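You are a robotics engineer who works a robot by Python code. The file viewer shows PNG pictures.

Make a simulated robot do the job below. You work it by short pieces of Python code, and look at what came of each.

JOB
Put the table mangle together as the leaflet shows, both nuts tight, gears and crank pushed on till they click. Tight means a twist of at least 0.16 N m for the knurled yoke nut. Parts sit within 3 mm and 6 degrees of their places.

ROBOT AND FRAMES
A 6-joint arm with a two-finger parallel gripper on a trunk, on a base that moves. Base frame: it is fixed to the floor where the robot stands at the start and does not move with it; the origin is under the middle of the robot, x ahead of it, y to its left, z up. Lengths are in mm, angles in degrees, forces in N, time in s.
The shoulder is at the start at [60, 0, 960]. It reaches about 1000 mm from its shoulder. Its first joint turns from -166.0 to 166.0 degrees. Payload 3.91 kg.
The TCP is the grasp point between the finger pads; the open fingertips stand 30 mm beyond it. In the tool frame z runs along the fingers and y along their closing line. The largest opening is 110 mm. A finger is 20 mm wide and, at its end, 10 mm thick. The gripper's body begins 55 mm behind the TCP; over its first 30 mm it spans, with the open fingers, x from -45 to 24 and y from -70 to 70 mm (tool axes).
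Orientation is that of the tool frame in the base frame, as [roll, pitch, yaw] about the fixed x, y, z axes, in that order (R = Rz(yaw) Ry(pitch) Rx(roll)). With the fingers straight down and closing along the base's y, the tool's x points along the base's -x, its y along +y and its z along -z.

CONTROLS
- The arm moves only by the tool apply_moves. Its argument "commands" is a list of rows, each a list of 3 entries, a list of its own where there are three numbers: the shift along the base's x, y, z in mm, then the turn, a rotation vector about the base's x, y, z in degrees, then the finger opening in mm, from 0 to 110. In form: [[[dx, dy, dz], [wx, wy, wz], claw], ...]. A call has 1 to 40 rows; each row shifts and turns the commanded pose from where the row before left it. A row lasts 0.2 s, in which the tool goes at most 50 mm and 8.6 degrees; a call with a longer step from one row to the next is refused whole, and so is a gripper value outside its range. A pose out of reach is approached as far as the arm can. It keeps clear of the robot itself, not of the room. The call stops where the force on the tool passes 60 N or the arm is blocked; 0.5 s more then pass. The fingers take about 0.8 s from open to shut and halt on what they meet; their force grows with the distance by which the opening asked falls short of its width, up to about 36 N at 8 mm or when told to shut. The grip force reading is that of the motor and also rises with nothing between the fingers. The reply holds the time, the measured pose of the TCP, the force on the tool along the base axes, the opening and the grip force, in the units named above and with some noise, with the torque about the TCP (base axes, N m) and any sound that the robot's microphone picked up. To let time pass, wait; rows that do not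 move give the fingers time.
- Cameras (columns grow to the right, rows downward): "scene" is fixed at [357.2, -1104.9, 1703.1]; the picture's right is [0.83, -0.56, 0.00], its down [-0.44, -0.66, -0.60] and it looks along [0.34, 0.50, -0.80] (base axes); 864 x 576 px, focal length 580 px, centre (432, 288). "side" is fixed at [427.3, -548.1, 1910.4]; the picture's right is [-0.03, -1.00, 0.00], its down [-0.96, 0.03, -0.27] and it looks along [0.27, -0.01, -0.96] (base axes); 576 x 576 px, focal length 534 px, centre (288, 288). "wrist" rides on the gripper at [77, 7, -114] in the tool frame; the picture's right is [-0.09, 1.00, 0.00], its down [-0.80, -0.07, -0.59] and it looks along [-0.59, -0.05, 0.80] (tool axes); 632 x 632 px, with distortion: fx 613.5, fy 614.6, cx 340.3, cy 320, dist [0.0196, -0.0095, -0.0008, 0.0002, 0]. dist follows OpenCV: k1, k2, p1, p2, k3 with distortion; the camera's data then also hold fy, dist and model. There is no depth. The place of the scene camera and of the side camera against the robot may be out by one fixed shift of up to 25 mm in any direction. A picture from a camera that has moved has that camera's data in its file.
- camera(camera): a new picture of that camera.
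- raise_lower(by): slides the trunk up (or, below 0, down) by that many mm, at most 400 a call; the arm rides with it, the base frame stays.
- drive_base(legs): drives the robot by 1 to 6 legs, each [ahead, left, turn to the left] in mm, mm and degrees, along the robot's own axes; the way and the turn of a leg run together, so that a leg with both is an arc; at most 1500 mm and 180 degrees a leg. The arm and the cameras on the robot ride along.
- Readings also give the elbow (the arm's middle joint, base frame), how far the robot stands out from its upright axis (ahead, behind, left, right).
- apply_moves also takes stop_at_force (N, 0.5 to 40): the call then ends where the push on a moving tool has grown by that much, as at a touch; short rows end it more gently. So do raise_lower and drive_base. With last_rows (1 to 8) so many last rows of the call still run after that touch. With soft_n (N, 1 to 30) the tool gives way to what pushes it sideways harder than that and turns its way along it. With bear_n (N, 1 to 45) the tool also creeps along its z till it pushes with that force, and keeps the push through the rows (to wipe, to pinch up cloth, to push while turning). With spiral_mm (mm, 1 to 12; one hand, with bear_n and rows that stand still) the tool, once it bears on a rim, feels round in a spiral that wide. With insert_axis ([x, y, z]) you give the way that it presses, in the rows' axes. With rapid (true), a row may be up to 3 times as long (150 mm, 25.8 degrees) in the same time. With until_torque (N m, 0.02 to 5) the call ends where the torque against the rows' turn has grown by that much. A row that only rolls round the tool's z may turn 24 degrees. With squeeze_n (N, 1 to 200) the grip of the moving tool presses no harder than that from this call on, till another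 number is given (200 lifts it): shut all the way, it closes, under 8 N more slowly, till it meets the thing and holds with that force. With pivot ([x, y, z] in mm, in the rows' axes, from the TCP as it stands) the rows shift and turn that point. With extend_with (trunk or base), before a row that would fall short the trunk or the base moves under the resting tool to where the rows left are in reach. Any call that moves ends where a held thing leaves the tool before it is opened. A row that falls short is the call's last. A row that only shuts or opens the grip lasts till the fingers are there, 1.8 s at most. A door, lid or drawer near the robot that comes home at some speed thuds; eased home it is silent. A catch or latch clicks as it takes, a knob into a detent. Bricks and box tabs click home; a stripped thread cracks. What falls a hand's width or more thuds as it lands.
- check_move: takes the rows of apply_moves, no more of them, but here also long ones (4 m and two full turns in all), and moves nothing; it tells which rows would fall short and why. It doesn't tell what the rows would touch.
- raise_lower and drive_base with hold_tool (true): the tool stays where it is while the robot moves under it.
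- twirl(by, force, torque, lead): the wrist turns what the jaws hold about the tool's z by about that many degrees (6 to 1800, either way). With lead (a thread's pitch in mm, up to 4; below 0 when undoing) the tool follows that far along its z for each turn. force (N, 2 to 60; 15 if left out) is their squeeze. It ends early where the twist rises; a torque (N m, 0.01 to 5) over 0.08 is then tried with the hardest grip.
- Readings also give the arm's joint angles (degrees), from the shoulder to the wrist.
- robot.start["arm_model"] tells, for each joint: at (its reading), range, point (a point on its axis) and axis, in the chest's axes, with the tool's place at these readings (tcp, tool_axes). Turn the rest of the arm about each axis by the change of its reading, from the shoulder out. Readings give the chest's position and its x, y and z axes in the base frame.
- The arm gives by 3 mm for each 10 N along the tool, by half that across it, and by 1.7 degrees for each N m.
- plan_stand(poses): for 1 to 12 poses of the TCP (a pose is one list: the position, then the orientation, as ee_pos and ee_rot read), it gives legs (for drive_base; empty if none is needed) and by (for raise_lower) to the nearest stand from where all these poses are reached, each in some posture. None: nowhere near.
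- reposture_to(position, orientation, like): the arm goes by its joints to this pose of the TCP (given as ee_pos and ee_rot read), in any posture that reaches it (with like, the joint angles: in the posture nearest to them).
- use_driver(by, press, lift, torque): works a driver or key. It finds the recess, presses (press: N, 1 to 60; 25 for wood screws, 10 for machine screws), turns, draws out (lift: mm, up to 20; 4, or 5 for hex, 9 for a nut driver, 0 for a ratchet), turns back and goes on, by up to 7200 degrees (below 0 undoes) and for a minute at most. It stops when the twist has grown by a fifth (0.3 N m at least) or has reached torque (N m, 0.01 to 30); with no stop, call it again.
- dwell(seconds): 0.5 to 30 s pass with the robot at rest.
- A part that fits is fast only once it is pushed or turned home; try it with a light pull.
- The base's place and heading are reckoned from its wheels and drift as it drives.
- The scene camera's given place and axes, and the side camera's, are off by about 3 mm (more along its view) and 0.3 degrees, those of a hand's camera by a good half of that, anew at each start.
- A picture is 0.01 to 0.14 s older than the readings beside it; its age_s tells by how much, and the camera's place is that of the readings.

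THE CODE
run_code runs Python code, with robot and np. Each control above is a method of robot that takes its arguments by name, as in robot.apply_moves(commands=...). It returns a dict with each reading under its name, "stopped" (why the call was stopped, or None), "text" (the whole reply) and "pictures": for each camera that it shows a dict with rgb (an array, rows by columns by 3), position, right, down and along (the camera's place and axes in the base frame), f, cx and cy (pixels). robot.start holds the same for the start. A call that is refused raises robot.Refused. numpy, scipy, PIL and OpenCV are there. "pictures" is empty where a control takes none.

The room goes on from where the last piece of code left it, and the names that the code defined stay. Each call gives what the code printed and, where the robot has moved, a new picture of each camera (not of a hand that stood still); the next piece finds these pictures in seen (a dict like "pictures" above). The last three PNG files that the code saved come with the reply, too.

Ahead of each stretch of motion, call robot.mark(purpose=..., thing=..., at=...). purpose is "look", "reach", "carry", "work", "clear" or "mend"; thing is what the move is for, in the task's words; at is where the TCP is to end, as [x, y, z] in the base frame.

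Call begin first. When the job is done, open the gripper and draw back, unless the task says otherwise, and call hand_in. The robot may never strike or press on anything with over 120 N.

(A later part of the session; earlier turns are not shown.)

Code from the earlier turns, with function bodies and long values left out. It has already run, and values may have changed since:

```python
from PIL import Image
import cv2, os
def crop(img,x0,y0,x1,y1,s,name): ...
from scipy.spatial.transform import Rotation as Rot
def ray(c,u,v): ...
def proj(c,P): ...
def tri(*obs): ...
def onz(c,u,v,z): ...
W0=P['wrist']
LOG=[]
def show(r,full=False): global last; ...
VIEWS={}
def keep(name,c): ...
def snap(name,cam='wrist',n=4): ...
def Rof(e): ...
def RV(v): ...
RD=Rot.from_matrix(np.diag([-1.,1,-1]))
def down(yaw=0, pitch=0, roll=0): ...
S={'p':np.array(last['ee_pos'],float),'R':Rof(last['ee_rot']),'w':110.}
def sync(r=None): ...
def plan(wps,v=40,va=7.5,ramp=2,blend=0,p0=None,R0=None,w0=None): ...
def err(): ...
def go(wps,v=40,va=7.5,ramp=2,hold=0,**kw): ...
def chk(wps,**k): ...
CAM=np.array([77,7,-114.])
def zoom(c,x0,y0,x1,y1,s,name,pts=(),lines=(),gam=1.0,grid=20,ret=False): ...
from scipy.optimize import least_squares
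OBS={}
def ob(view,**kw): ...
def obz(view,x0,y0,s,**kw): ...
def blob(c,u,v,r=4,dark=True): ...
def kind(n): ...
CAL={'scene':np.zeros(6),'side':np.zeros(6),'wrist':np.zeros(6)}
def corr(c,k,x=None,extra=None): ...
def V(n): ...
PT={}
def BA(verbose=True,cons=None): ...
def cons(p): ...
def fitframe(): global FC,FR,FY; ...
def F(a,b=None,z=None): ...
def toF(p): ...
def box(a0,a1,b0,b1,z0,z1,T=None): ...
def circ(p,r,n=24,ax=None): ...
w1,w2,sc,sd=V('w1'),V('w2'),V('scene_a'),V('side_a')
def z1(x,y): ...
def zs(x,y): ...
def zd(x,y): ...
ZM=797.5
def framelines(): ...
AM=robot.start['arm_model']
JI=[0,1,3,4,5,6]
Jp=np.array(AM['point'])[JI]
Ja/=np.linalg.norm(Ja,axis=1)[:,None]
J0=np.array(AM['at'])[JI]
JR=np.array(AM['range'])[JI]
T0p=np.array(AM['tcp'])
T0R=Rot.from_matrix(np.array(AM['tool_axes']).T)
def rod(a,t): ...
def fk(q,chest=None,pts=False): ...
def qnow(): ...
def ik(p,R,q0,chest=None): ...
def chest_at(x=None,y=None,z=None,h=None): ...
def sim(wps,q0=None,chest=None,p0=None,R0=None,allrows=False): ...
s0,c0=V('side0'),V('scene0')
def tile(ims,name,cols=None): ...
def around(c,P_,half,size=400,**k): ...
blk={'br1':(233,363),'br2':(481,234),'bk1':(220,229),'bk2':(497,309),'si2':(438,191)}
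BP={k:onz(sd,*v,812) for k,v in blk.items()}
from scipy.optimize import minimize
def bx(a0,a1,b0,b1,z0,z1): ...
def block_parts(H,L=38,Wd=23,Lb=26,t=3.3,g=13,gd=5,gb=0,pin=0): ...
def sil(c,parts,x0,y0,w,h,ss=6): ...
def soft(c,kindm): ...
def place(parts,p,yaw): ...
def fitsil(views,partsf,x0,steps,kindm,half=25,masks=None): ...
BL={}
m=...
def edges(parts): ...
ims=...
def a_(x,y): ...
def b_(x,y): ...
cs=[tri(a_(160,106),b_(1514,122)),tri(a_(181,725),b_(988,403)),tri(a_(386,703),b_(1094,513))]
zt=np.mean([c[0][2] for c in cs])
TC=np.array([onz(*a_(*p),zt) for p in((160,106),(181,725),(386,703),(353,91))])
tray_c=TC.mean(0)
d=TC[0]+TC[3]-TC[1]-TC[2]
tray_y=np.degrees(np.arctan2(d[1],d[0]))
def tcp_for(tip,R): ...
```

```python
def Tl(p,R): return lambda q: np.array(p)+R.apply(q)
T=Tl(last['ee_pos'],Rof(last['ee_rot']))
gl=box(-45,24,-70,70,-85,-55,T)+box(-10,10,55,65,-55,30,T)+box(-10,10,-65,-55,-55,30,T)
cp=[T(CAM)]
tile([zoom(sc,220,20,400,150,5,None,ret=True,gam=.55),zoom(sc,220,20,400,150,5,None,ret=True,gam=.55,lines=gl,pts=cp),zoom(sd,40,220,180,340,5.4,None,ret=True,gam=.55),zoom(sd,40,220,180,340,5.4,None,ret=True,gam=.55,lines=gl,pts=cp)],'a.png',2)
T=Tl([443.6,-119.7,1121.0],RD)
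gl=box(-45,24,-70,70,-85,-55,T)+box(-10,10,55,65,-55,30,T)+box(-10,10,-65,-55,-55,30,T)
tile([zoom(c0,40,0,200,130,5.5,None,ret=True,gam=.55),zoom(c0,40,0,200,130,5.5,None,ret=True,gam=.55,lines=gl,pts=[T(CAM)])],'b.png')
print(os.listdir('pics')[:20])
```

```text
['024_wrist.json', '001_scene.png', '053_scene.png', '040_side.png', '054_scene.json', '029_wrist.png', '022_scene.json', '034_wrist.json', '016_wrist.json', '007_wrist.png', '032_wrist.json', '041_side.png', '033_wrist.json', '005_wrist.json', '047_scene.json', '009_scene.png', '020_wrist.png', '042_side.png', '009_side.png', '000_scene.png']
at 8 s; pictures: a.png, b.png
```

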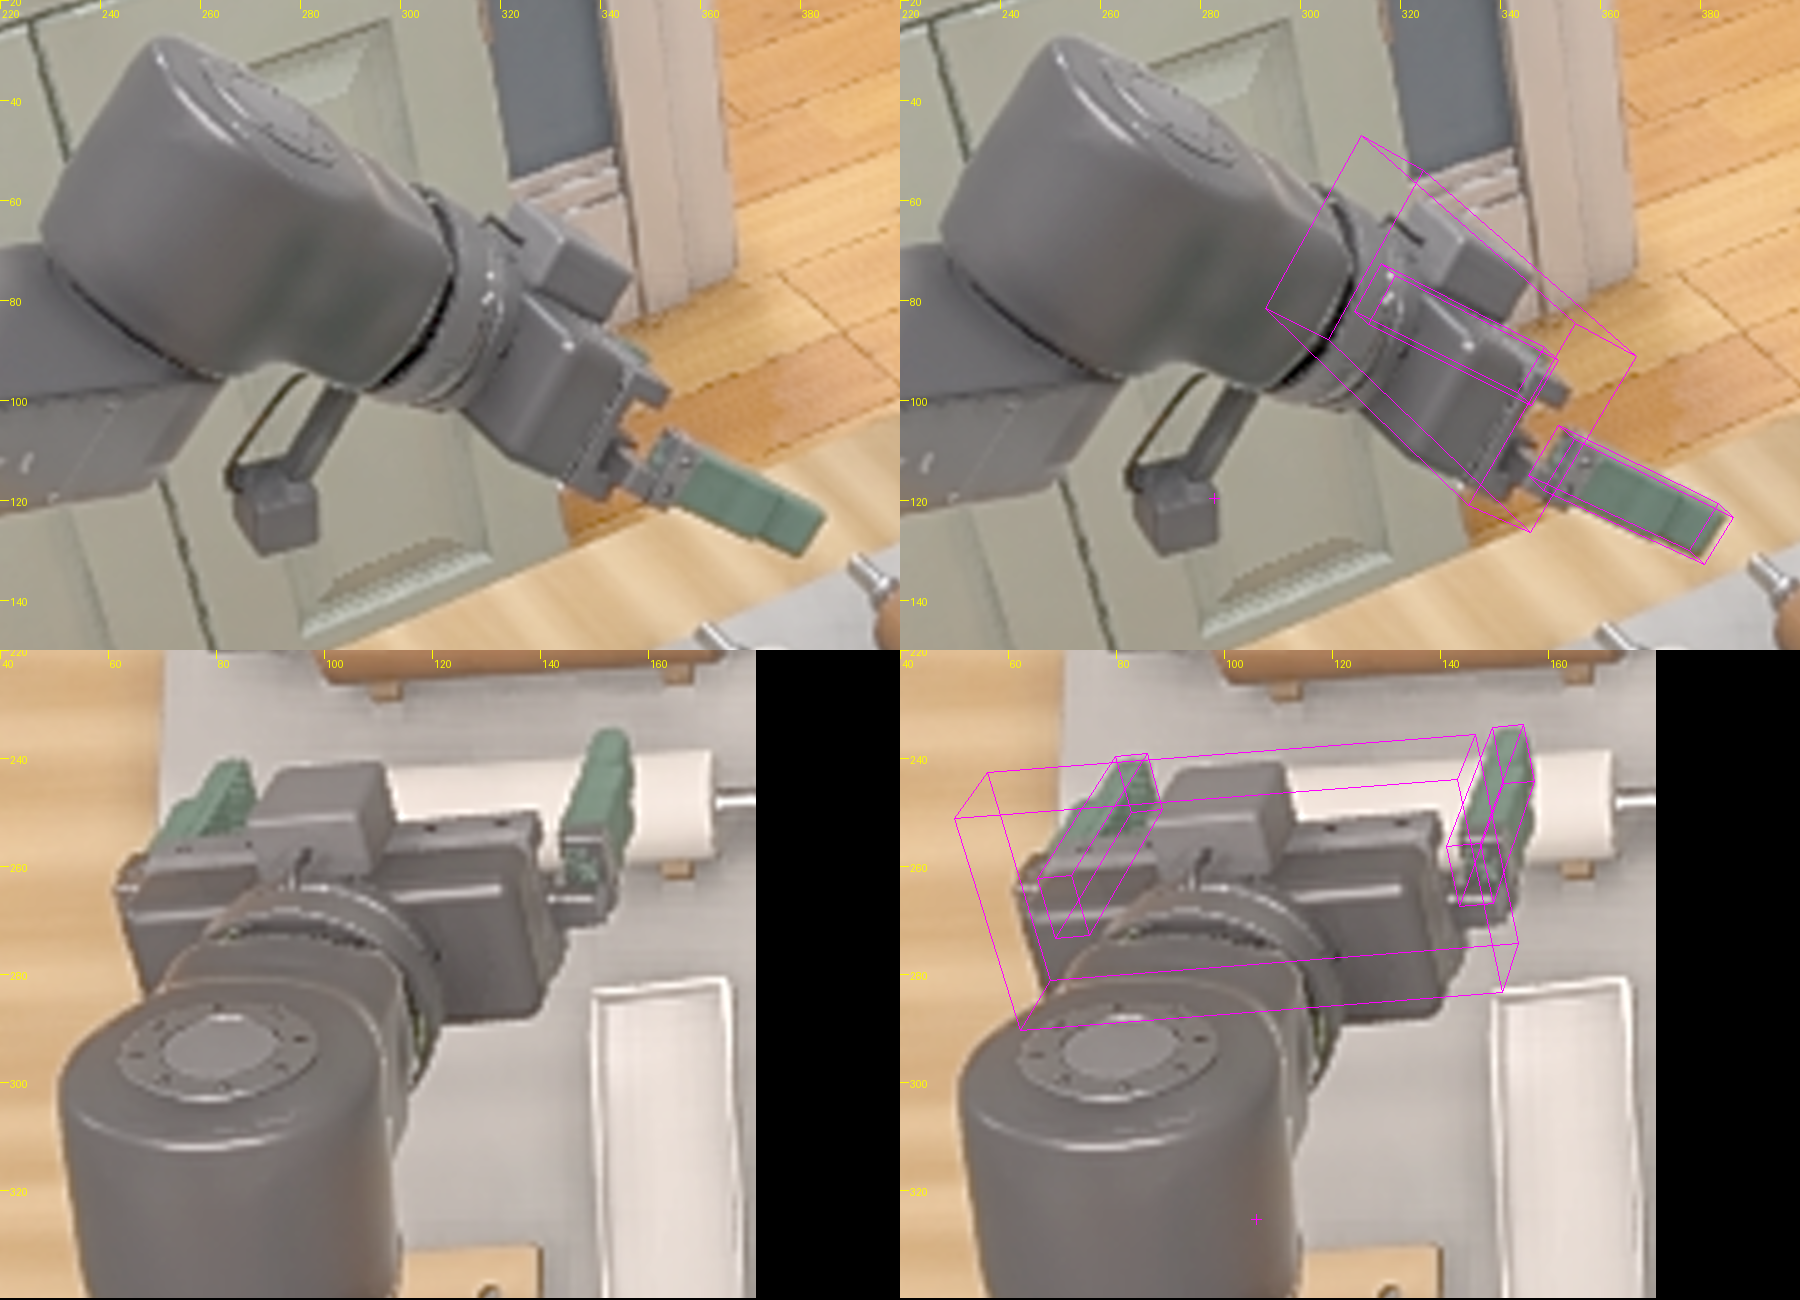

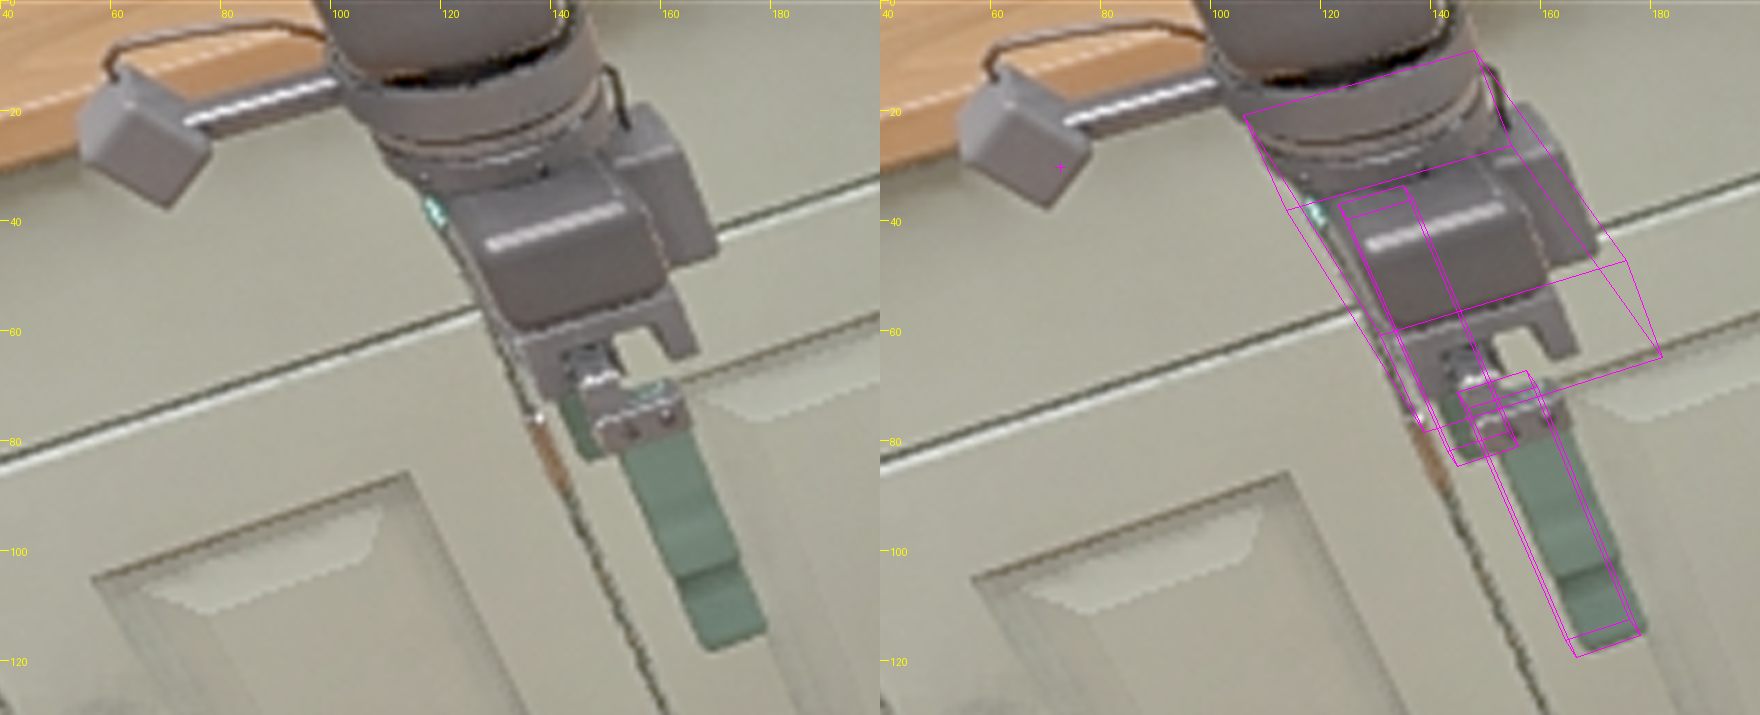

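```python
for ch in [chest_at(z=700),chest_at(z=760),chest_at(z=820)]:
    print('chest',ch[0])
    pt=45
    R1=down(15,pt);R2=down(FY,pt);R3=down(50,pt)
    q,e=ik(np.array([700,-550,1000]),down(90),[0,10,90,0,90,-90],ch)
    sim([(tcp_for([574,-449,900],R1),R1,0),(tcp_for([574,-449,806],R1),R1,0),(tcp_for([574,-449,995],R2),R2,0),(tcp_for(F(0,114,995),R2),R2,0),(tcp_for(F(0,114,845),R2),R2,0),(tcp_for(F(-60,114,960),R2),R2,0),(tcp_for([843,-998,900],R3),R3,0),(tcp_for([843,-998,806],R3),R3,0),(tcp_for(F(0,-114,995),R2),R2,0),(tcp_for(F(0,-114,845),R2),R2,0)],q0=q,chest=ch,p0=[700,-550,1000],R0=down(90))
```

```text
chest [ 199.8 -555.6  700. ]
[ 554. -454.  921.] q [-42. -22. 110. -25.  52.  36.] min|J5| 52.0 maxstep 10.0    wrist [ 413. -492. 1066.] elbow [ 109. -694. 1082.]
[ 554. -454.  827.] q [-41. -18. 125. -33.  35.  47.] min|J5| 35.0 maxstep 4.0    wrist [ 413. -492.  972.] elbow [ 122. -675. 1093.]
[ 553. -450. 1016.] q [-51. -18.  95. -34.  73.  50.] min|J5| 35.0 maxstep 5.0    wrist [ 408. -455. 1161.] elbow [ 145. -697. 1092.]
[ 698. -446. 1016.] q [-30.  -1.  82. -23.  60.  33.] min|J5| 60.0 maxstep 4.0    wrist [ 553. -451. 1161.] elbow [ 213. -582. 1130.]
[ 698. -446.  866.] q [-29.   2. 105. -34.  36.  48.] min|J5| 36.0 maxstep 3.0    wrist [ 553. -451. 1011.] elbow [ 231. -571. 1132.]
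[ 638. -448.  981.] q [-36.  -8.  94. -28.  58.  41.] min|J5| 36.0 maxstep 3.0    wrist [ 493. -454. 1126.] elbow [ 169. -621. 1118.]
[  829. -1014.   921.] q [ 48.  71. -23.  57. 122. -61.] min|J5| 52.0 maxstep 24.0 LIM [2 4] ERR 17 wrist [  722. -1112.  1059.] elbow [ 522. -841.  890.]
[  829. -1014.   827.] q [ 48.  88. -47.  61. 127. -54.] min|J5| 121.0 maxstep 10.0 LIM [2 4] ERR 10 wrist [  736. -1125.   972.] elbow [ 547. -871.  768.]
[ 706. -674. 1016.] q [  14.   83. -112.   37.  162.   25.] min|J5| 127.0 maxstep 12.0 LIM [2 4]  wrist [ 561. -679. 1161.] elbow [ 668. -652.  803.]
[ 706. -674.  866.] q [  15.  103. -134.   43.  163.   31.] min|J5| 162.0 maxstep 3.0 LIM [2 4]  wrist [ 561. -679. 1011.] elbow [ 677. -660.  655.]
chest [ 199.8 -555.6  760. ]
[ 554. -454.  921.] q [-42. -20. 120. -29.  42.  42.] min|J5| 42.0 maxstep 12.0    wrist [ 413. -492. 1066.] elbow [ 114. -685. 1147.]
[ 554. -454.  827.] q [-37. -12. 135. -48.  21.  63.] min|J5| 21.0 maxstep 7.0    wrist [ 413. -492.  972.] elbow [ 147. -639. 1170.]
[ 553. -450. 1016.] q [-50. -19. 106. -36.  65.  56.] min|J5| 21.0 maxstep 6.0    wrist [ 408. -455. 1161.] elbow [ 140. -701. 1150.]
[ 698. -446. 1016.] q [-30.  -1.  92. -26.  50.  38.] min|J5| 50.0 maxstep 4.0    wrist [ 553. -451. 1161.] elbow [ 213. -581. 1190.]
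[ 698. -446.  866.] q [-27.   6. 114. -46.  25.  62.] min|J5| 25.0 maxstep 5.0    wrist [ 553. -451. 1011.] elbow [ 257. -556. 1193.]
[ 638. -448.  981.] q [-35.  -8. 104. -31.  49.  47.] min|J5| 25.0 maxstep 4.0    wrist [ 493. -454. 1126.] elbow [ 172. -618. 1179.]
[  829. -1014.   921.] q [ 48.  69. -11.  52. 117. -70.] min|J5| 42.0 maxstep 16.0 LIM [2 4]  wrist [  736. -1125.  1066.] elbow [ 521. -835.  961.]
[  829. -1014.   827.] q [ 47.  65.  12.  46. 104. -85.] min|J5| 104.0 maxstep 8.0 LIM [2 4]  wrist [  736. -1125.   972.] elbow [ 513. -823.  986.]
[ 706. -674. 1016.] q [ 12.   1.  84.  12.  52. -17.] min|J5| 52.0 maxstep 8.0    wrist [ 561. -679. 1161.] elbow [ 216. -546. 1191.]
[ 706. -674.  866.] q [ 12.   7. 101.  20.  29. -28.] min|J5| 29.0 maxstep 3.0    wrist [ 561. -679. 1011.] elbow [ 261. -555. 1193.]
chest [ 199.8 -555.6  820. ]
[ 554. -454.  921.] q [-40. -16. 130. -37.  30.  52.] min|J5| 30.0 maxstep 14.0    wrist [ 413. -492. 1066.] elbow [ 131. -663. 1219.]
[ 554. -454.  827.] q [ -16.   -4.  142. -111.    2.  112.] min|J5| 1.0 maxstep 40.0   ERR 15 wrist [ 415. -485.  987.] elbow [ 180. -577. 1245.]
[ 553. -450. 1016.] q [ -12.  -20.  108. -190.  -49.  194.] min|J5| 2.0 maxstep 41.0 LIM [3 5] ERR 2 wrist [ 408. -455. 1161.] elbow [  69. -598. 1206.]
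[ 698. -446. 1016.] q [  -7.    0.   95. -186.  -40.  188.] min|J5| 40.0 maxstep 3.0 LIM [3 5]  wrist [ 553. -451. 1161.] elbow [ 211. -561. 1250.]
[ 698. -446.  866.] q [  -7.   10.  110. -195.  -15.  199.] min|J5| 15.0 maxstep 3.0 LIM [3 5]  wrist [ 553. -451. 1011.] elbow [ 288. -550. 1252.]
[ 638. -448.  981.] q [  -8.   -7.  106. -188.  -36.  191.] min|J5| 15.0 maxstep 3.0 LIM [3 5]  wrist [ 493. -454. 1126.] elbow [ 161. -569. 1241.]
[  829. -1014.   921.] q [  54.   70.   12. -134. -106.   86.] min|J5| 32.0 maxstep 13.0 LIM [3 5]  wrist [  736. -1125.  1066.] elbow [ 488. -865. 1017.]
[  829. -1014.   827.] q [  54.   69.   27. -136.  -95.   76.] min|J5| 95.0 maxstep 4.0    wrist [  736. -1125.   972.] elbow [ 487. -865. 1018.]
[ 706. -674. 1016.] q [  32.    3.   99. -145.  -43.  128.] min|J5| 43.0 maxstep 9.0    wrist [ 561. -679. 1161.] elbow [ 237. -541. 1252.]
[ 706. -674.  866.] q [  26.   14.  119. -104.  -20.   85.] min|J5| 20.0 maxstep 10.0    wrist [ 561. -679. 1011.] elbow [ 310. -578. 1249.]
at 8 s; pictures: none, as the robot has not moved
```

```python
Rt=down(tray_y); gt=tray_c+RV([0,0,tray_y]).apply([36,0,0]); print(gt)
ch=chest_at(z=745)
q,e=ik(np.r_[gt[:2],870],Rt,[-30,10,90,0,90,20],ch)
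sim([(np.r_[gt[:2],830],Rt,0),(np.r_[gt[:2],1030],down(40),0),(F(0,36,1030),down(FY+90),0),(F(0,36,845),None,0)],q0=q,chest=ch,p0=np.r_[gt[:2],870],R0=Rt)
robot.mark(purpose='reach',thing='drip tray',at=[round(gt[0]),round(gt[1]),830])
go([(np.r_[gt[:2],1085],Rt,80)])
snap('w4')
r=show(robot.raise_lower(by=-215)); S['p']=S['p']+[0,0,-215]; err()
snap('w5')
print(last['chest position'])
tile([Image.fromarray(VIEWS[k]['rgb'][:420]).resize((948,630),Image.LANCZOS) for k in('w4','w5')],'a.png')
```

```text
[ 704.24554837 -302.33463375  806.        ]
[ 704. -302.  830.] q [-36.  29.  71.   0.  80.  32.] min|J5| 80.0 maxstep 3.0    wrist [ 704. -302. 1035.] elbow [ 388. -458. 1147.]
[ 704. -302. 1030.] q [-36.  27.  41.   0. 111.  -3.] min|J5| 80.0 maxstep 4.0    wrist [ 704. -302. 1235.] elbow [ 382. -462. 1150.]
[ 722. -523. 1030.] q [-11.  20.  51.   0. 109. -80.] min|J5| 109.0 maxstep 6.0    wrist [ 722. -523. 1235.] elbow [ 359. -533. 1166.]
[ 722. -523.  845.] q [-11.  22.  78.   0.  80. -80.] min|J5| 80.0 maxstep 4.0    wrist [ 722. -523. 1050.] elbow [ 370. -531. 1163.]
t:11.0 | ee_pos:[705.2, -302.8, 1083.9] | ee_rot:[180.0, -0.2, -176.0] | wrist_force:[0.5, -0.6, -0.2] | moment:[0.0, 0.01, -0.02] | width:80.3 | grasp_force:0.0 | stopped: None
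    joints allow a turn about the tool's z of: [140.0, -200.0]
    meas-cmd [ 1.  -0.5 -1.1] [-0.01  0.2  -0.37] joints [-36.3, 27.1, 0.0, 67.0, 0.1, 86.0, 32.7]
t:14.3 | ee_pos:[706.0, -303.4, 869.6] | ee_rot:[180.0, -0.2, -176.0] | wrist_force:[-0.2, -0.4, -0.6] | moment:[0.0, 0.04, -0.02] | width:80.3 | grasp_force:0.0 | stopped: None
    meas-cmd [ 1.8 -1.1 -0.4] [-0.01  0.2  -0.37] joints [-36.3, 27.2, 0.0, 66.8, 0.1, 86.1, 32.7]
[201.4, -555.8, 745.3]
at 14 s; pictures: scene, wrist, side, a.png
```

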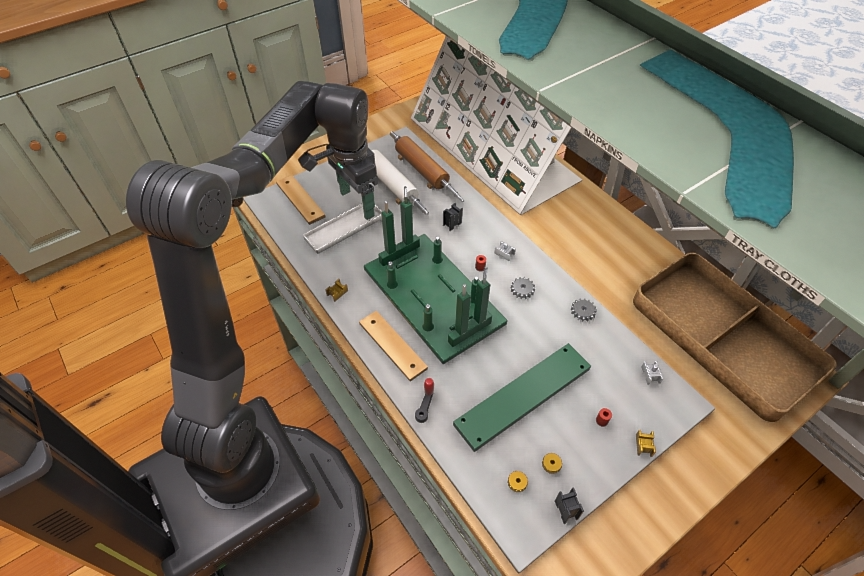

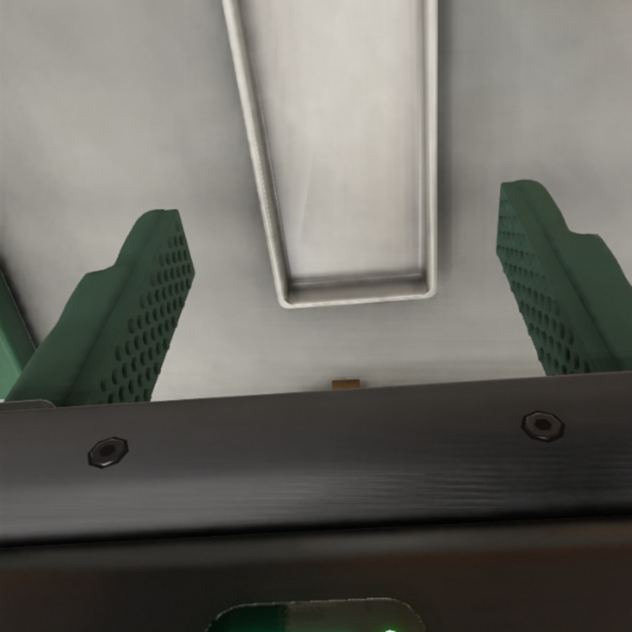

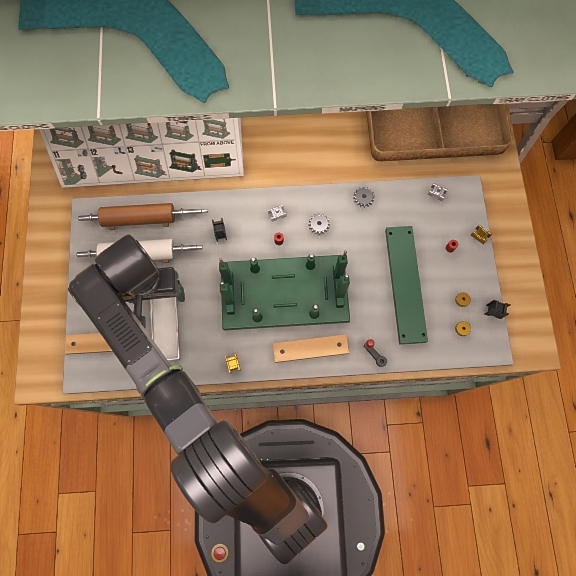

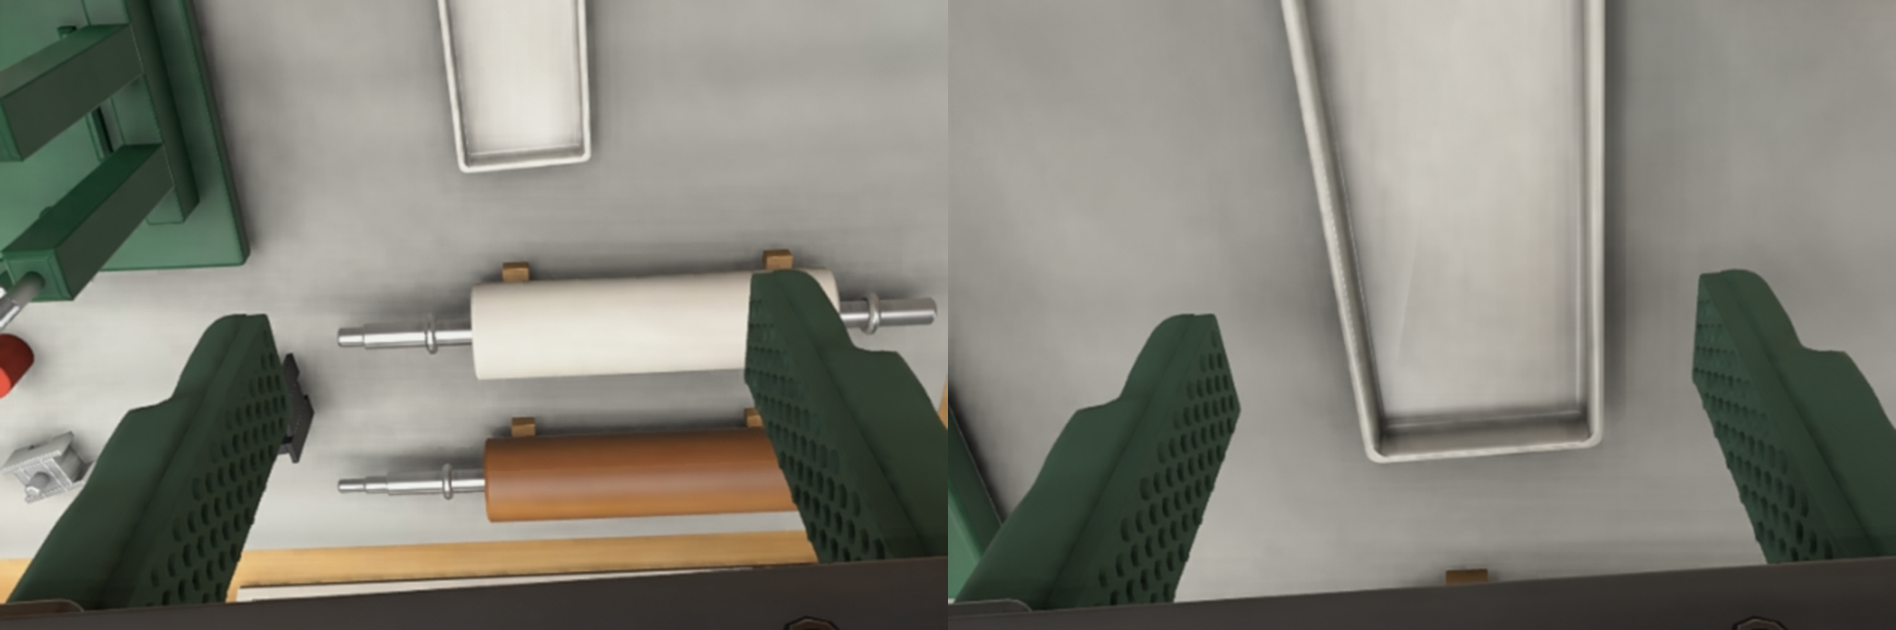

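```python
POSE={}
POSE['w5']=(np.array(last['ee_pos']),Rof(last['ee_rot']),last['width'])
def toolcam(k=None):
    # wrist camera in the tool frame
    c=VIEWS['w5'];p,R,_=POSE['w5']; Ri=R.inv()
    return c,p,R
# mean camera-in-tool from several readings
acc=[]
for _ in range(12):
    r=robot.camera(camera='wrist'); c=r['pictures']['wrist']; R=Rof(r['ee_rot']); 
    acc.append(np.r_[R.inv().apply(c['position']-np.array(r['ee_pos'])),R.inv().apply(c['right']),R.inv().apply(c['down']),R.inv().apply(c['along']),r['ee_pos']])
acc=np.array(acc);print(acc.mean(0).round(3),acc.std(0).round(3))
m=acc.mean(0); CT0={**{k:c[k] for k in('f','fy','cx','cy','dist')},'position':m[:3],'right':m[3:6],'down':m[6:9],'along':m[9:12]}
def TV(n): 
    d=corr(CT0,'wrist'); d['rgb']=VIEWS[n]['rgb']; return d
t5=TV('w5'); hw=80.3/2
fl=[np.array([(10,s*hw,-30),(10,s*hw,30),(-10,s*hw,30),(-10,s*hw,-30)]) for s in(-1,1)]
w4,w5=V('w4'),V('w5')
tile([zoom(t5,130,180,230,330,6,None,ret=True,gam=.6,lines=fl),zoom(t5,460,160,560,310,6,None,ret=True,gam=.6,lines=fl)],'a.png')
tile([zoom(w5,260,250,460,330,6,None,ret=True),zoom(w4,260,70,460,150,6,None,ret=True)],'b.png',1)
```

```text
Traceback (most recent call last):
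  File "code17", line 11, in <module>
    r=robot.camera(camera='wrist'); c=r['pictures']['wrist']; R=Rof(r['ee_rot']);
                                                                    ~^^^^^^^^^^
KeyError: 'ee_rot'
at 14 s; pictures: none, as the robot has not moved
```

```python
print(r.keys(), r['text'])
acc=[]
for c,p,R in [(W0,robot.start['ee_pos'],Rof(robot.start['ee_rot']))]+[(VIEWS[n],LOG[i]['ee_pos'],Rof(LOG[i]['ee_rot'])) for n,i in(('w1',0),('w2',1),('w3',2),('w4',3),('w5',4))]:
    acc.append(np.r_[R.inv().apply(c['position']-np.array(p)),R.inv().apply(c['right']),R.inv().apply(c['down']),R.inv().apply(c['along'])])
acc=np.array(acc);np.set_printoptions(suppress=True,linewidth=160);print(acc.round(3))
print(np.array([robot.camera(camera='wrist')['pictures']['wrist']['position'] for _ in range(5)]))
m=acc.mean(0); CT0={**{k:W0[k] for k in('f','fy','cx','cy','dist')},'position':m[:3],'right':m[3:6],'down':m[6:9],'along':m[9:12]}
def TV(n): 
    d=corr(CT0,'wrist'); d['rgb']=VIEWS[n]['rgb']; return d
t5=TV('w5'); hw=80.3/2
fl=[np.array([(10,s*hw,-30),(10,s*hw,30),(-10,s*hw,30),(-10,s*hw,-30)]) for s in(-1,1)]
w4,w5=V('w4'),V('w5')
tile([zoom(t5,130,180,230,330,6,None,ret=True,gam=.6,lines=fl),zoom(t5,460,160,560,310,6,None,ret=True,gam=.6,lines=fl)],'a.png')
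tile([zoom(w5,260,250,460,330,6,None,ret=True),zoom(w4,260,70,460,150,6,None,ret=True)],'b.png',1)
```

```text
dict_keys(['stopped', 'text', 'taken', 'pictures']) taken
[[  75.5      6.5   -116.4     -0.087    0.996    0.      -0.802   -0.07    -0.594   -0.592   -0.052    0.805]
 [  77.514    8.612 -115.      -0.088    0.996    0.      -0.8     -0.07    -0.596   -0.593   -0.052    0.803]
 [  77.658    7.441 -114.101   -0.088    0.996    0.002   -0.802   -0.07    -0.594   -0.591   -0.054    0.805]
 [  76.689    6.832 -115.868   -0.089    0.996    0.001   -0.801   -0.071   -0.595   -0.592   -0.054    0.804]
 [  76.967    7.459 -114.632   -0.086    0.996    0.      -0.801   -0.069   -0.595   -0.593   -0.052    0.804]
 [  78.515    8.269 -114.927   -0.087    0.996   -0.001   -0.8     -0.07    -0.595   -0.593   -0.051    0.804]]
[[ 627.5 -300.6  984.8]
 [ 627.5 -300.6  984.8]
 [ 627.5 -300.6  984.8]
 [ 627.5 -300.6  984.8]
 [ 627.5 -300.6  984.8]]
at 14 s; pictures: a.png, b.png
```

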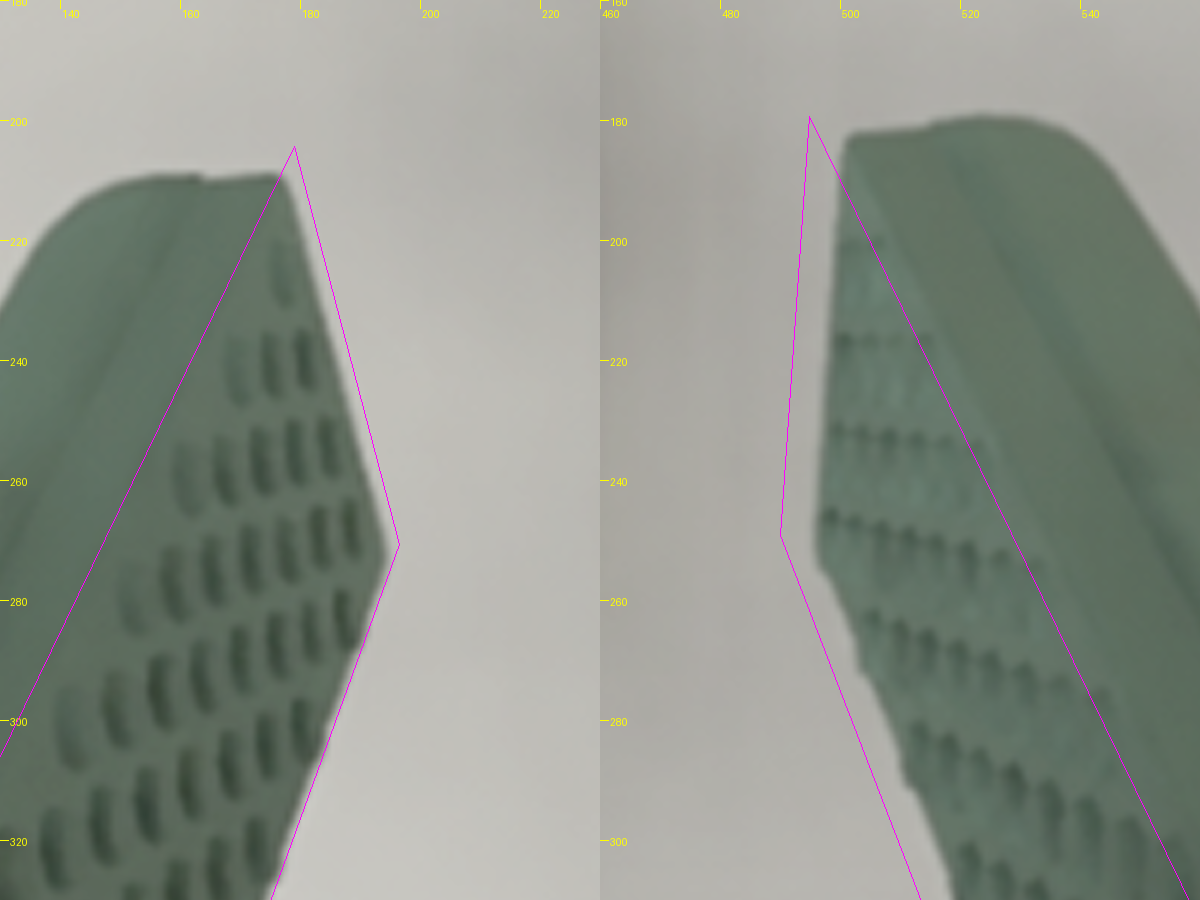

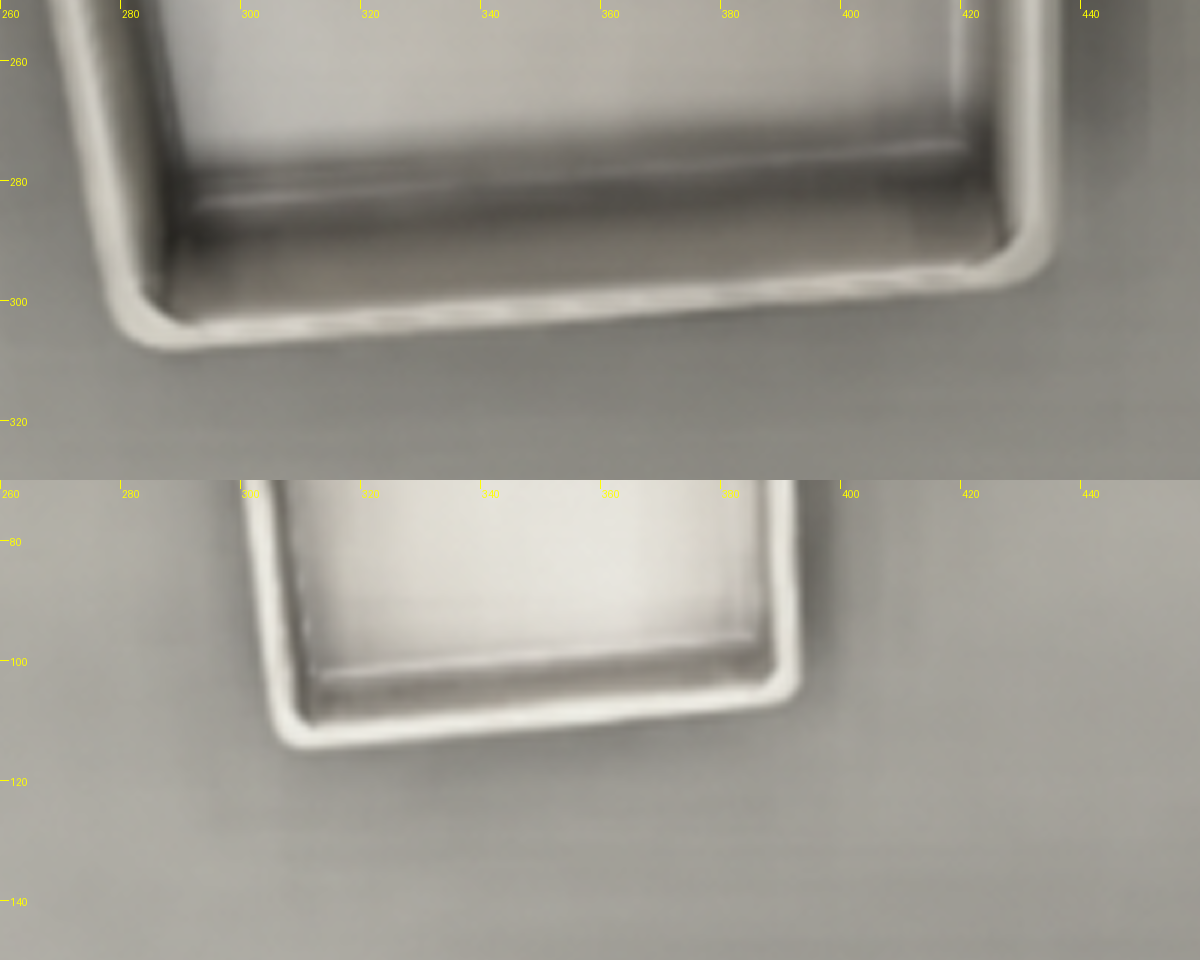

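```python
for n in ('w4','w5'): print(VIEWS[n]['position'],VIEWS[n]['along'],VIEWS[n]['right'])
print(seen['wrist']['position'],seen['wrist']['along'])
obz('w5',260,250,6,trA=(130,328),trB=(1032,263))
obz('w4',260,70,6,trA=(292,734-480),trB=(787,690-480))
obz('side0',130,270,8,trA=(353,91),trB=(160,106))
obz('scene0',290,185,8,trB=(1514-880,122))
tile([zoom(w4,210,190,330,340,5,None,ret=True,gam=.8),zoom(w2,430,110,560,260,5,None,ret=True,gam=.8),zoom(w4,0,270,80,350,6,None,ret=True,gam=.8)],'a.png')
BA(cons=cons);fitframe()
```

```text
[ 628.3 -300.7 1198.8] [ 0.592  -0.0104 -0.8058] [ 0.0167  0.9999 -0.0006]
[ 627.5 -300.6  984.8] [ 0.5923 -0.0096 -0.8057] [0.0171 0.9999 0.0006]
[ 627.5 -300.6  984.8] [ 0.5923 -0.0096 -0.8057]
scene [-3.09 -6.29 -3.63 -0.08 -0.09 -0.17]
side [-2.61 -7.97 -0.24 -0.09  0.05 -0.33]
wrist [ 0.13  0.26  1.3   0.17  0.   -0.08]
cost 14.866970010694159 {}
pegFR [ 671.3 -620.   876.1]; pegBR [ 778.5 -616.3  876. ]; pinFR [ 705.8 -673.9  969.6]; studBR [ 748.  -672.5  982.6]; red1 [ 842.4 -550.2  822.1]; gear1 [ 878.3 -640.6  806.6]; sil1 [ 905.  -548.1  824.6]; pegFL [ 667.2 -500.7  876.1]; pegBL [ 774.4 -497.4  876.2]; pinFL [ 697.8 -445.3  969.6]; studBL [ 740.  -443.5  982.6]; gear2 [ 940.6 -744.6  806.6]; leafBR [1010.9 -472.   785.5]; bdA_L [ 595.2 -550.7  803.5]; bdA_R [ 606.4 -669.7  803.6]; bdB_L [ 623.7 -115.9  803.5]; bdB_R [ 628.  -235.2  803.5]; nut1 [ 631.9 -932.   810.7]; nut2 [ 694.9 -939.2  810.7]; ykFL [ 619.3 -804.1  810.6]; ykFR [ 621.  -846.1  810.6]; ykBL [ 847.9 -796.1  810.5]; ykBR [ 849.3 -837.9  810.5]; trA [ 752.8 -323.4  804.2]; trB [ 749.3 -270.4  803.8]; 
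frame [ 722.92 -558.82    0.  ] 2.01
pinFL [-21.1 114.3 969.6]; studBL [ 21.1 114.6 982.6]; pinFR [ -21.1 -114.4  969.6]; studBR [  21.1 -114.5  982.6]; pegFL [-53.6  60.  876.1]; pegBL [ 53.6  59.5 876.2]; pegFR [-53.7 -59.3 876.1]; pegBR [ 53.5 -59.4 876. ];
at 14 s; pictures: a.png
```

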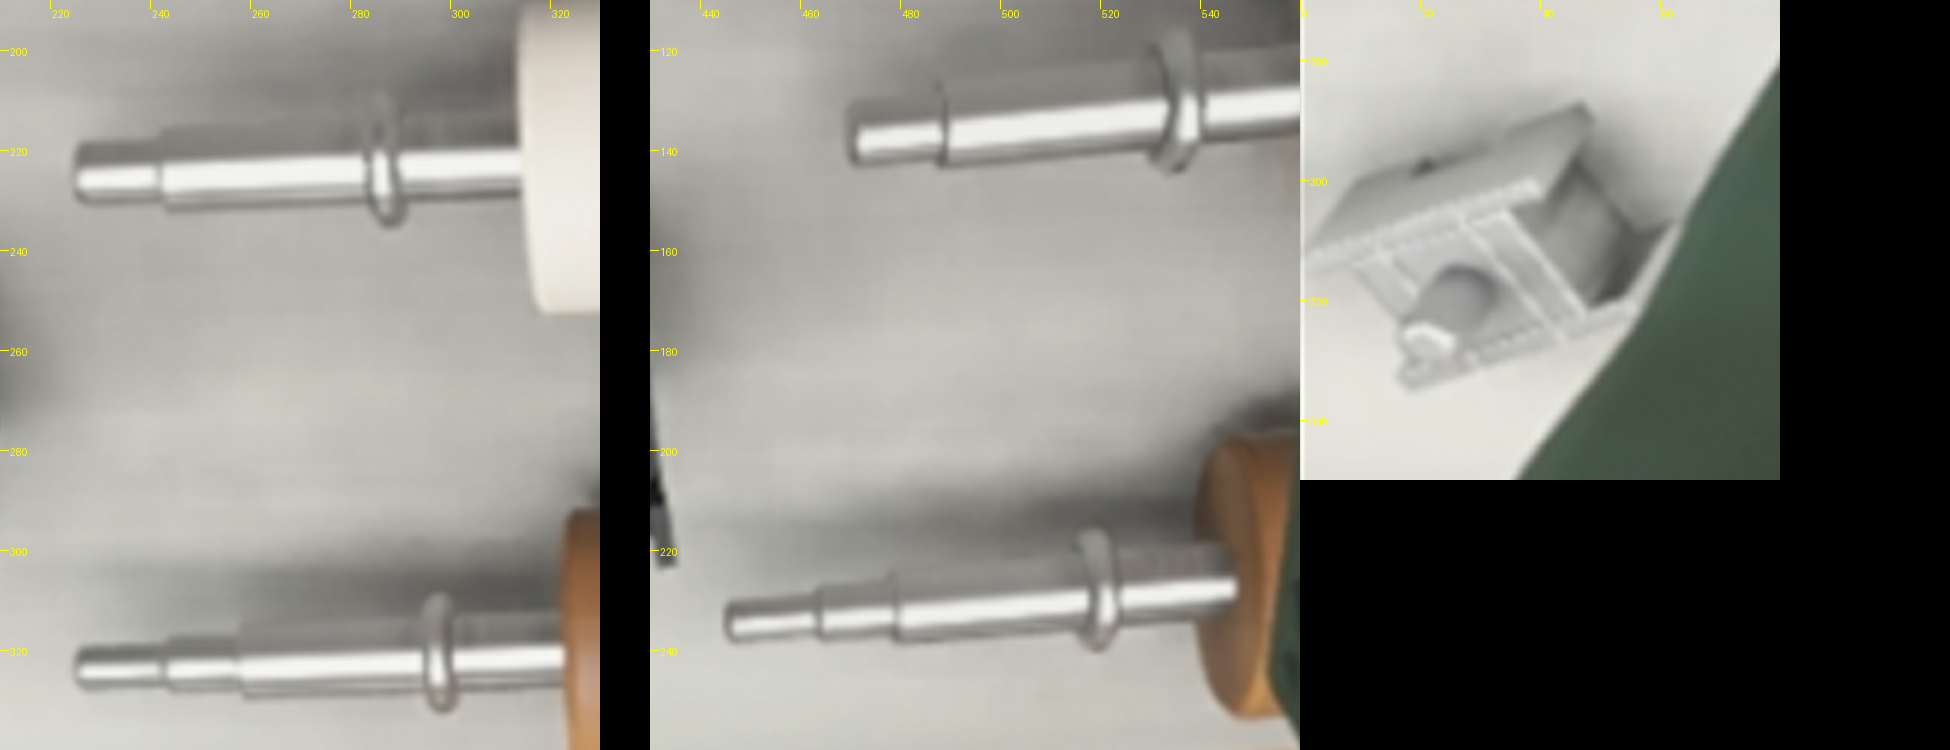

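```python
obz('w4',210,190,5,wtip=(76,174),wcol=(385,160),btip=(76,669),bcol=(440,652))
obz('w2',430,110,5,wtip=(200,133),wcol=(527,101),btip=(77,622),bcol=(449,589))
ob('w4',sil1=(128/6,270+338/6))
obz('scene_a',350,180,7,wtip=(541,229),btip=(788,142),bk1a=(699,349),bk1b=(652,317),bk1c=(780,194),bk1d=(733,161))
obz('side_a',200,190,8,btip=(60,162),wtip=(19,454),bk1a=(209,397),bk1b=(137,409),bk1c=(171,220),bk1d=(98,231))
obz('w2',320,0,6,bk1a=(439,918),bk1b=(605,882),bk1c=(513,1372),bk1d=(680,1338))
import inspect
def BA(verbose=True,cons=None,sp=.5,sr=.05,skip=()):
    names=[k for k in OBS if len(OBS[k])>1 and k not in skip]
    wv=sorted({v for k in names for v in OBS[k] if kind(v)=='wrist'})
    x0=np.r_[CAL['scene'],CAL['side'],CAL['wrist'],np.zeros(6*len(wv)),np.concatenate([tri(*[(V(v),*uv) for v,uv in OBS[k].items()])[0] for k in names])]
    byv={}
    for i,k in enumerate(names):
        for v,uv in OBS[k].items(): byv.setdefault(v,[]).append((i,uv))
    def f(x,det=False):
        cal={'scene':x[:6],'side':x[6:12],'wrist':x[12:18]}; e=x[18:18+6*len(wv)].reshape(-1,6); pts=x[18+6*len(wv):].reshape(-1,3)
        res=[];D={}
        for v,L in byv.items():
            c=corr(VIEWS[v],kind(v),cal[kind(v)],e[wv.index(v)] if v in wv else None)
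            d=np.atleast_2d(proj(c,pts[[i for i,_ in L]]))-np.array([uv for _,uv in L])
            res.append(d.ravel()/(0.6 if v in wv else 0.35)); D[v]={names[i]:dd.round(1).tolist() for (i,_),dd in zip(L,d) if np.linalg.norm(dd)>1.0}
        res+=[(x[:3]-x[6:9])/5,(x[:3]+x[6:9])/30,x[3:6]/.3,x[9:12]/.3,x[12:15]/1.5,x[15:18]/.2,(e/np.array([sp,sp,sp,sr,sr,sr])).ravel()]
        # fingertip midpoint seen in w5 ties the hand camera to the tool
        t=corr(CT0,'wrist',cal['wrist']); q=proj(t,[(10,-40.15,29.3),(-10,-40.15,29.3),(10,40.15,29.3),(-10,40.15,29.3)]).mean(0)
        res.append((q-np.mean([(177.5,209),(194.5,272),(500.7,182),(496,252)],0))/np.array([1.5,2.5]))
        if cons: res.append(cons(dict(zip(names,pts))))
        return D if det else np.concatenate(res)
    s=least_squares(f,x0,loss='soft_l1',f_scale=2)
    x=s.x; CAL['scene'],CAL['side'],CAL['wrist']=x[:6],x[6:12],x[12:18]
    PT.update(dict(zip(names,x[18+6*len(wv):].reshape(-1,3))))
    global EXT; EXT=dict(zip(wv,x[18:18+6*len(wv)].reshape(-1,6)))
    for k in CAL: print(k,CAL[k].round(2),end=' ')
    print('\ncost',s.cost,{k:v for k,v in f(x,True).items() if v},{k:v[:3].round(1).tolist() for k,v in EXT.items()})
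    if verbose:
        for k in names: print(k,PT[k].round(1),end='; ')
        print()
BA(cons=cons);fitframe()
```

```text
scene [-4.29 -7.55 -1.55 -0.12 -0.05 -0.13] side [-3.27 -7.64  1.46 -0.09  0.11 -0.3 ] wrist [-0.4   0.21  0.68  0.11 -0.07 -0.06] 
cost 19.896035311164667 {'w1': {'sil1': [-0.2, -1.0]}} {'w1': [-0.2, -0.6, 0.1], 'w2': [0.4, 0.3, 0.1], 'w3': [0.0, 0.0, 0.0], 'w4': [0.0, -0.0, -0.3], 'w5': [-0.3, 0.3, 0.2]}
pegFR [ 671.  -620.9  875.8]; pegBR [ 778.5 -617.4  875.8]; pinFR [ 705.6 -674.9  969.4]; studBR [ 747.9 -673.5  982.5]; red1 [ 842.6 -551.2  821.7]; gear1 [ 878.5 -641.8  806.3]; sil1 [ 905.3 -549.2  824.1]; pegFL [ 667.  -501.4  875.8]; pegBL [ 774.5 -498.2  875.9]; pinFL [ 697.8 -445.8  969.4]; studBL [ 740.1 -444.   982.5]; gear2 [ 940.9 -746.1  806.3]; leafBR [1011.1 -473.2  785.4]; bdA_L [ 594.8 -551.4  803.1]; bdA_R [ 605.9 -670.8  803.1]; bdB_L [ 623.7 -116.   803.1]; bdB_R [ 627.9 -235.5  803. ]; nut1 [ 631.3 -933.7  810.3]; nut2 [ 694.5 -940.9  810.3]; ykFL [ 618.8 -805.5  810.2]; ykFR [ 620.5 -847.5  810.2]; ykBL [ 847.9 -797.6  810.1]; ykBR [ 849.3 -839.5  810.2]; trA [ 752.7 -324.4  805.1]; trB [ 749.3 -271.4  804.3]; wtip [ 825.2 -384.9  817.2]; wcol [ 823.1 -341.8  818.1]; btip [ 910.  -395.7  817.4]; bcol [ 906.7 -339.1  818.5]; bk1a [ 849.  -434.9  794.9]; bk1b [ 846.3 -414.6  793.4]; bk1c [ 882.5 -429.3  839.7]; bk1d [ 880.  -409.2  838.4]; 
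frame [ 722.85 -559.54    0.  ] 1.94
pinFL [-21.2 114.5 969.4]; studBL [ 21.2 114.9 982.5]; pinFR [ -21.2 -114.7  969.4]; studBR [  21.2 -114.7  982.5]; pegFL [-53.8  60.  875.8]; pegBL [ 53.7  59.6 875.9]; pegFR [-53.9 -59.6 875.8]; pegBR [ 53.6 -59.7 875.8];
at 14 s; pictures: none, as the robot has not moved
```

```python
ZM=795.0
w5=V('w5')
e1=onz(w5,228,3,804.7);e2=onz(w5,279,292,804.7);e3=onz(w5,432.5,3,804.7);e4=onz(w5,432.5,280,804.7)
print(e1,e2,e3,e4)
dv=(e2-e1)+(e4-e3); tray_y=np.degrees(np.arctan2(dv[1],dv[0])); far=(PT['trA']+PT['trB'])/2
n1=onz(V('side0'),130+181/8,270+725/8,804.7);n2=onz(V('side0'),130+386/8,270+703/8,804.7); near=(n1+n2)/2
print(tray_y,far,near,np.degrees(np.arctan2(*(far-near)[1::-1])),np.linalg.norm(far-near))
tray_c=(far+near)/2; tray_y=4.2; gt=tray_c+RV([0,0,tray_y]).apply([36,0,0]); print(gt)
CTS=[a for a in acc]
def measure(r=None):
    """best estimate of the TCP from the reading and the hand camera's pose"""
    r=r or last
    c=r['pictures'].get('wrist') or robot.camera(camera='wrist')['pictures']['wrist']
    R=Rof(r['ee_rot']); p=np.array(r['ee_pos'],float)
    CTS.append(np.r_[R.inv().apply(c['position']-p),R.inv().apply(c['right']),R.inv().apply(c['down']),R.inv().apply(c['along'])])
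    m=np.mean(CTS,0)
    Rc=Rot.from_matrix(np.array([c['right'],c['down'],c['along']]).T)*Rot.from_matrix(m[3:].reshape(3,3).T).inv()
    return p,R,np.array(c['position'])-Rc.apply(m[:3]),Rc
def resync(k=1.0):
    p,R,pc,Rc=measure(); est=0.35*p+0.65*pc
    print('    ee-cmd',(p-S['p']).round(1),'cam-cmd',(pc-S['p']).round(1),'rot',(Rc*S['R'].inv()).as_rotvec(degrees=True).round(2),'q',last.get('joint angles'),'chest z',last['chest position'][2])
    S['p']=S['p']+k*(est-S['p']); S['R']=Rc
    return est,Rc
def go(wps,v=40,va=7.5,ramp=2,hold=0,k=0.6,pre=(),post=(),**kw):
    rows,end=plan(wps,v,va,ramp)
    rows=list(pre)+rows+[[[0,0,0],[0,0,0],rows[-1][2]]]*hold+list(post)
    assert len(rows)<=40,len(rows)
    r=show(robot.apply_moves(commands=rows,**kw))
    S['w']=rows[-1][2]; S['p'],S['R']=end[0],end[1]
    resync(1.0 if r['stopped'] else k)
    return r
def grip(w,**kw):
    r=show(robot.apply_moves(commands=[[[0,0,0],[0,0,0],w]],**kw)); S['w']=w; resync(0.5); return r
resync()
go([(np.r_[gt[:2],827.5],down(tray_y),66)],v=20)
print(last['pictures'].keys())
grip(0,squeeze_n=20)
```

```text
[ 656.2 -331.2  804.7] [ 747.1 -324.8  804.7] [ 657.1 -277.5  804.7] [ 743.  -271.2  804.7]
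4.108646554655333 [ 751.01041114 -297.88234963  804.69045768] [ 584.75 -310.3   804.7 ] 4.271374152368349 166.72349098339623
[ 703.78352675 -301.45459972  804.69522884]
    ee-cmd [ 1.8 -1.1 -0.4] cam-cmd [ 0.6 -0.3 -0.6] rot [ 0.05  0.17 -0.33] q [-36.3, 27.2, 0.0, 66.8, 0.1, 86.1, 32.7] chest z 745.3
t:15.3 | ee_pos:[702.9, -301.3, 826.3] | ee_rot:[-179.9, -0.1, -175.3] | wrist_force:[0.1, 0.0, -0.2] | moment:[0.01, -0.01, -0.01] | width:65.3 | grasp_force:0.1 | stopped: None
    joints allow a turn about the tool's z of: [140.0, -200.0]
    ee-cmd [-0.9  0.2 -1.2] cam-cmd [-2.4  0.2 -0.9] rot [0.   0.18 0.37] q [-36.6, 28.4, 0.0, 71.9, 0.2, 79.7, 32.5] chest z 745.3
dict_keys([])
t:16.8 | ee_pos:[703.0, -301.5, 826.3] | ee_rot:[-180.0, 0.0, -175.5] | wrist_force:[-0.8, -0.1, 1.3] | moment:[-0.04, 0.06, 0.0] | width:55.2 | grasp_force:17.2 | stopped: None
    mean force: [-0.02, 0.1, -0.18]
    joints allow a turn about the tool's z of: [140.0, -200.0]
    ee-cmd [ 0.3 -0.2 -0.6] cam-cmd [ 0.7 -0.3  0.5] rot [-0.01 -0.26 -0.01] q [-36.6, 28.3, 0.0, 72.2, -0.1, 79.4, 32.7] chest z 745.3
at 17 s; pictures: scene, wrist, side
```

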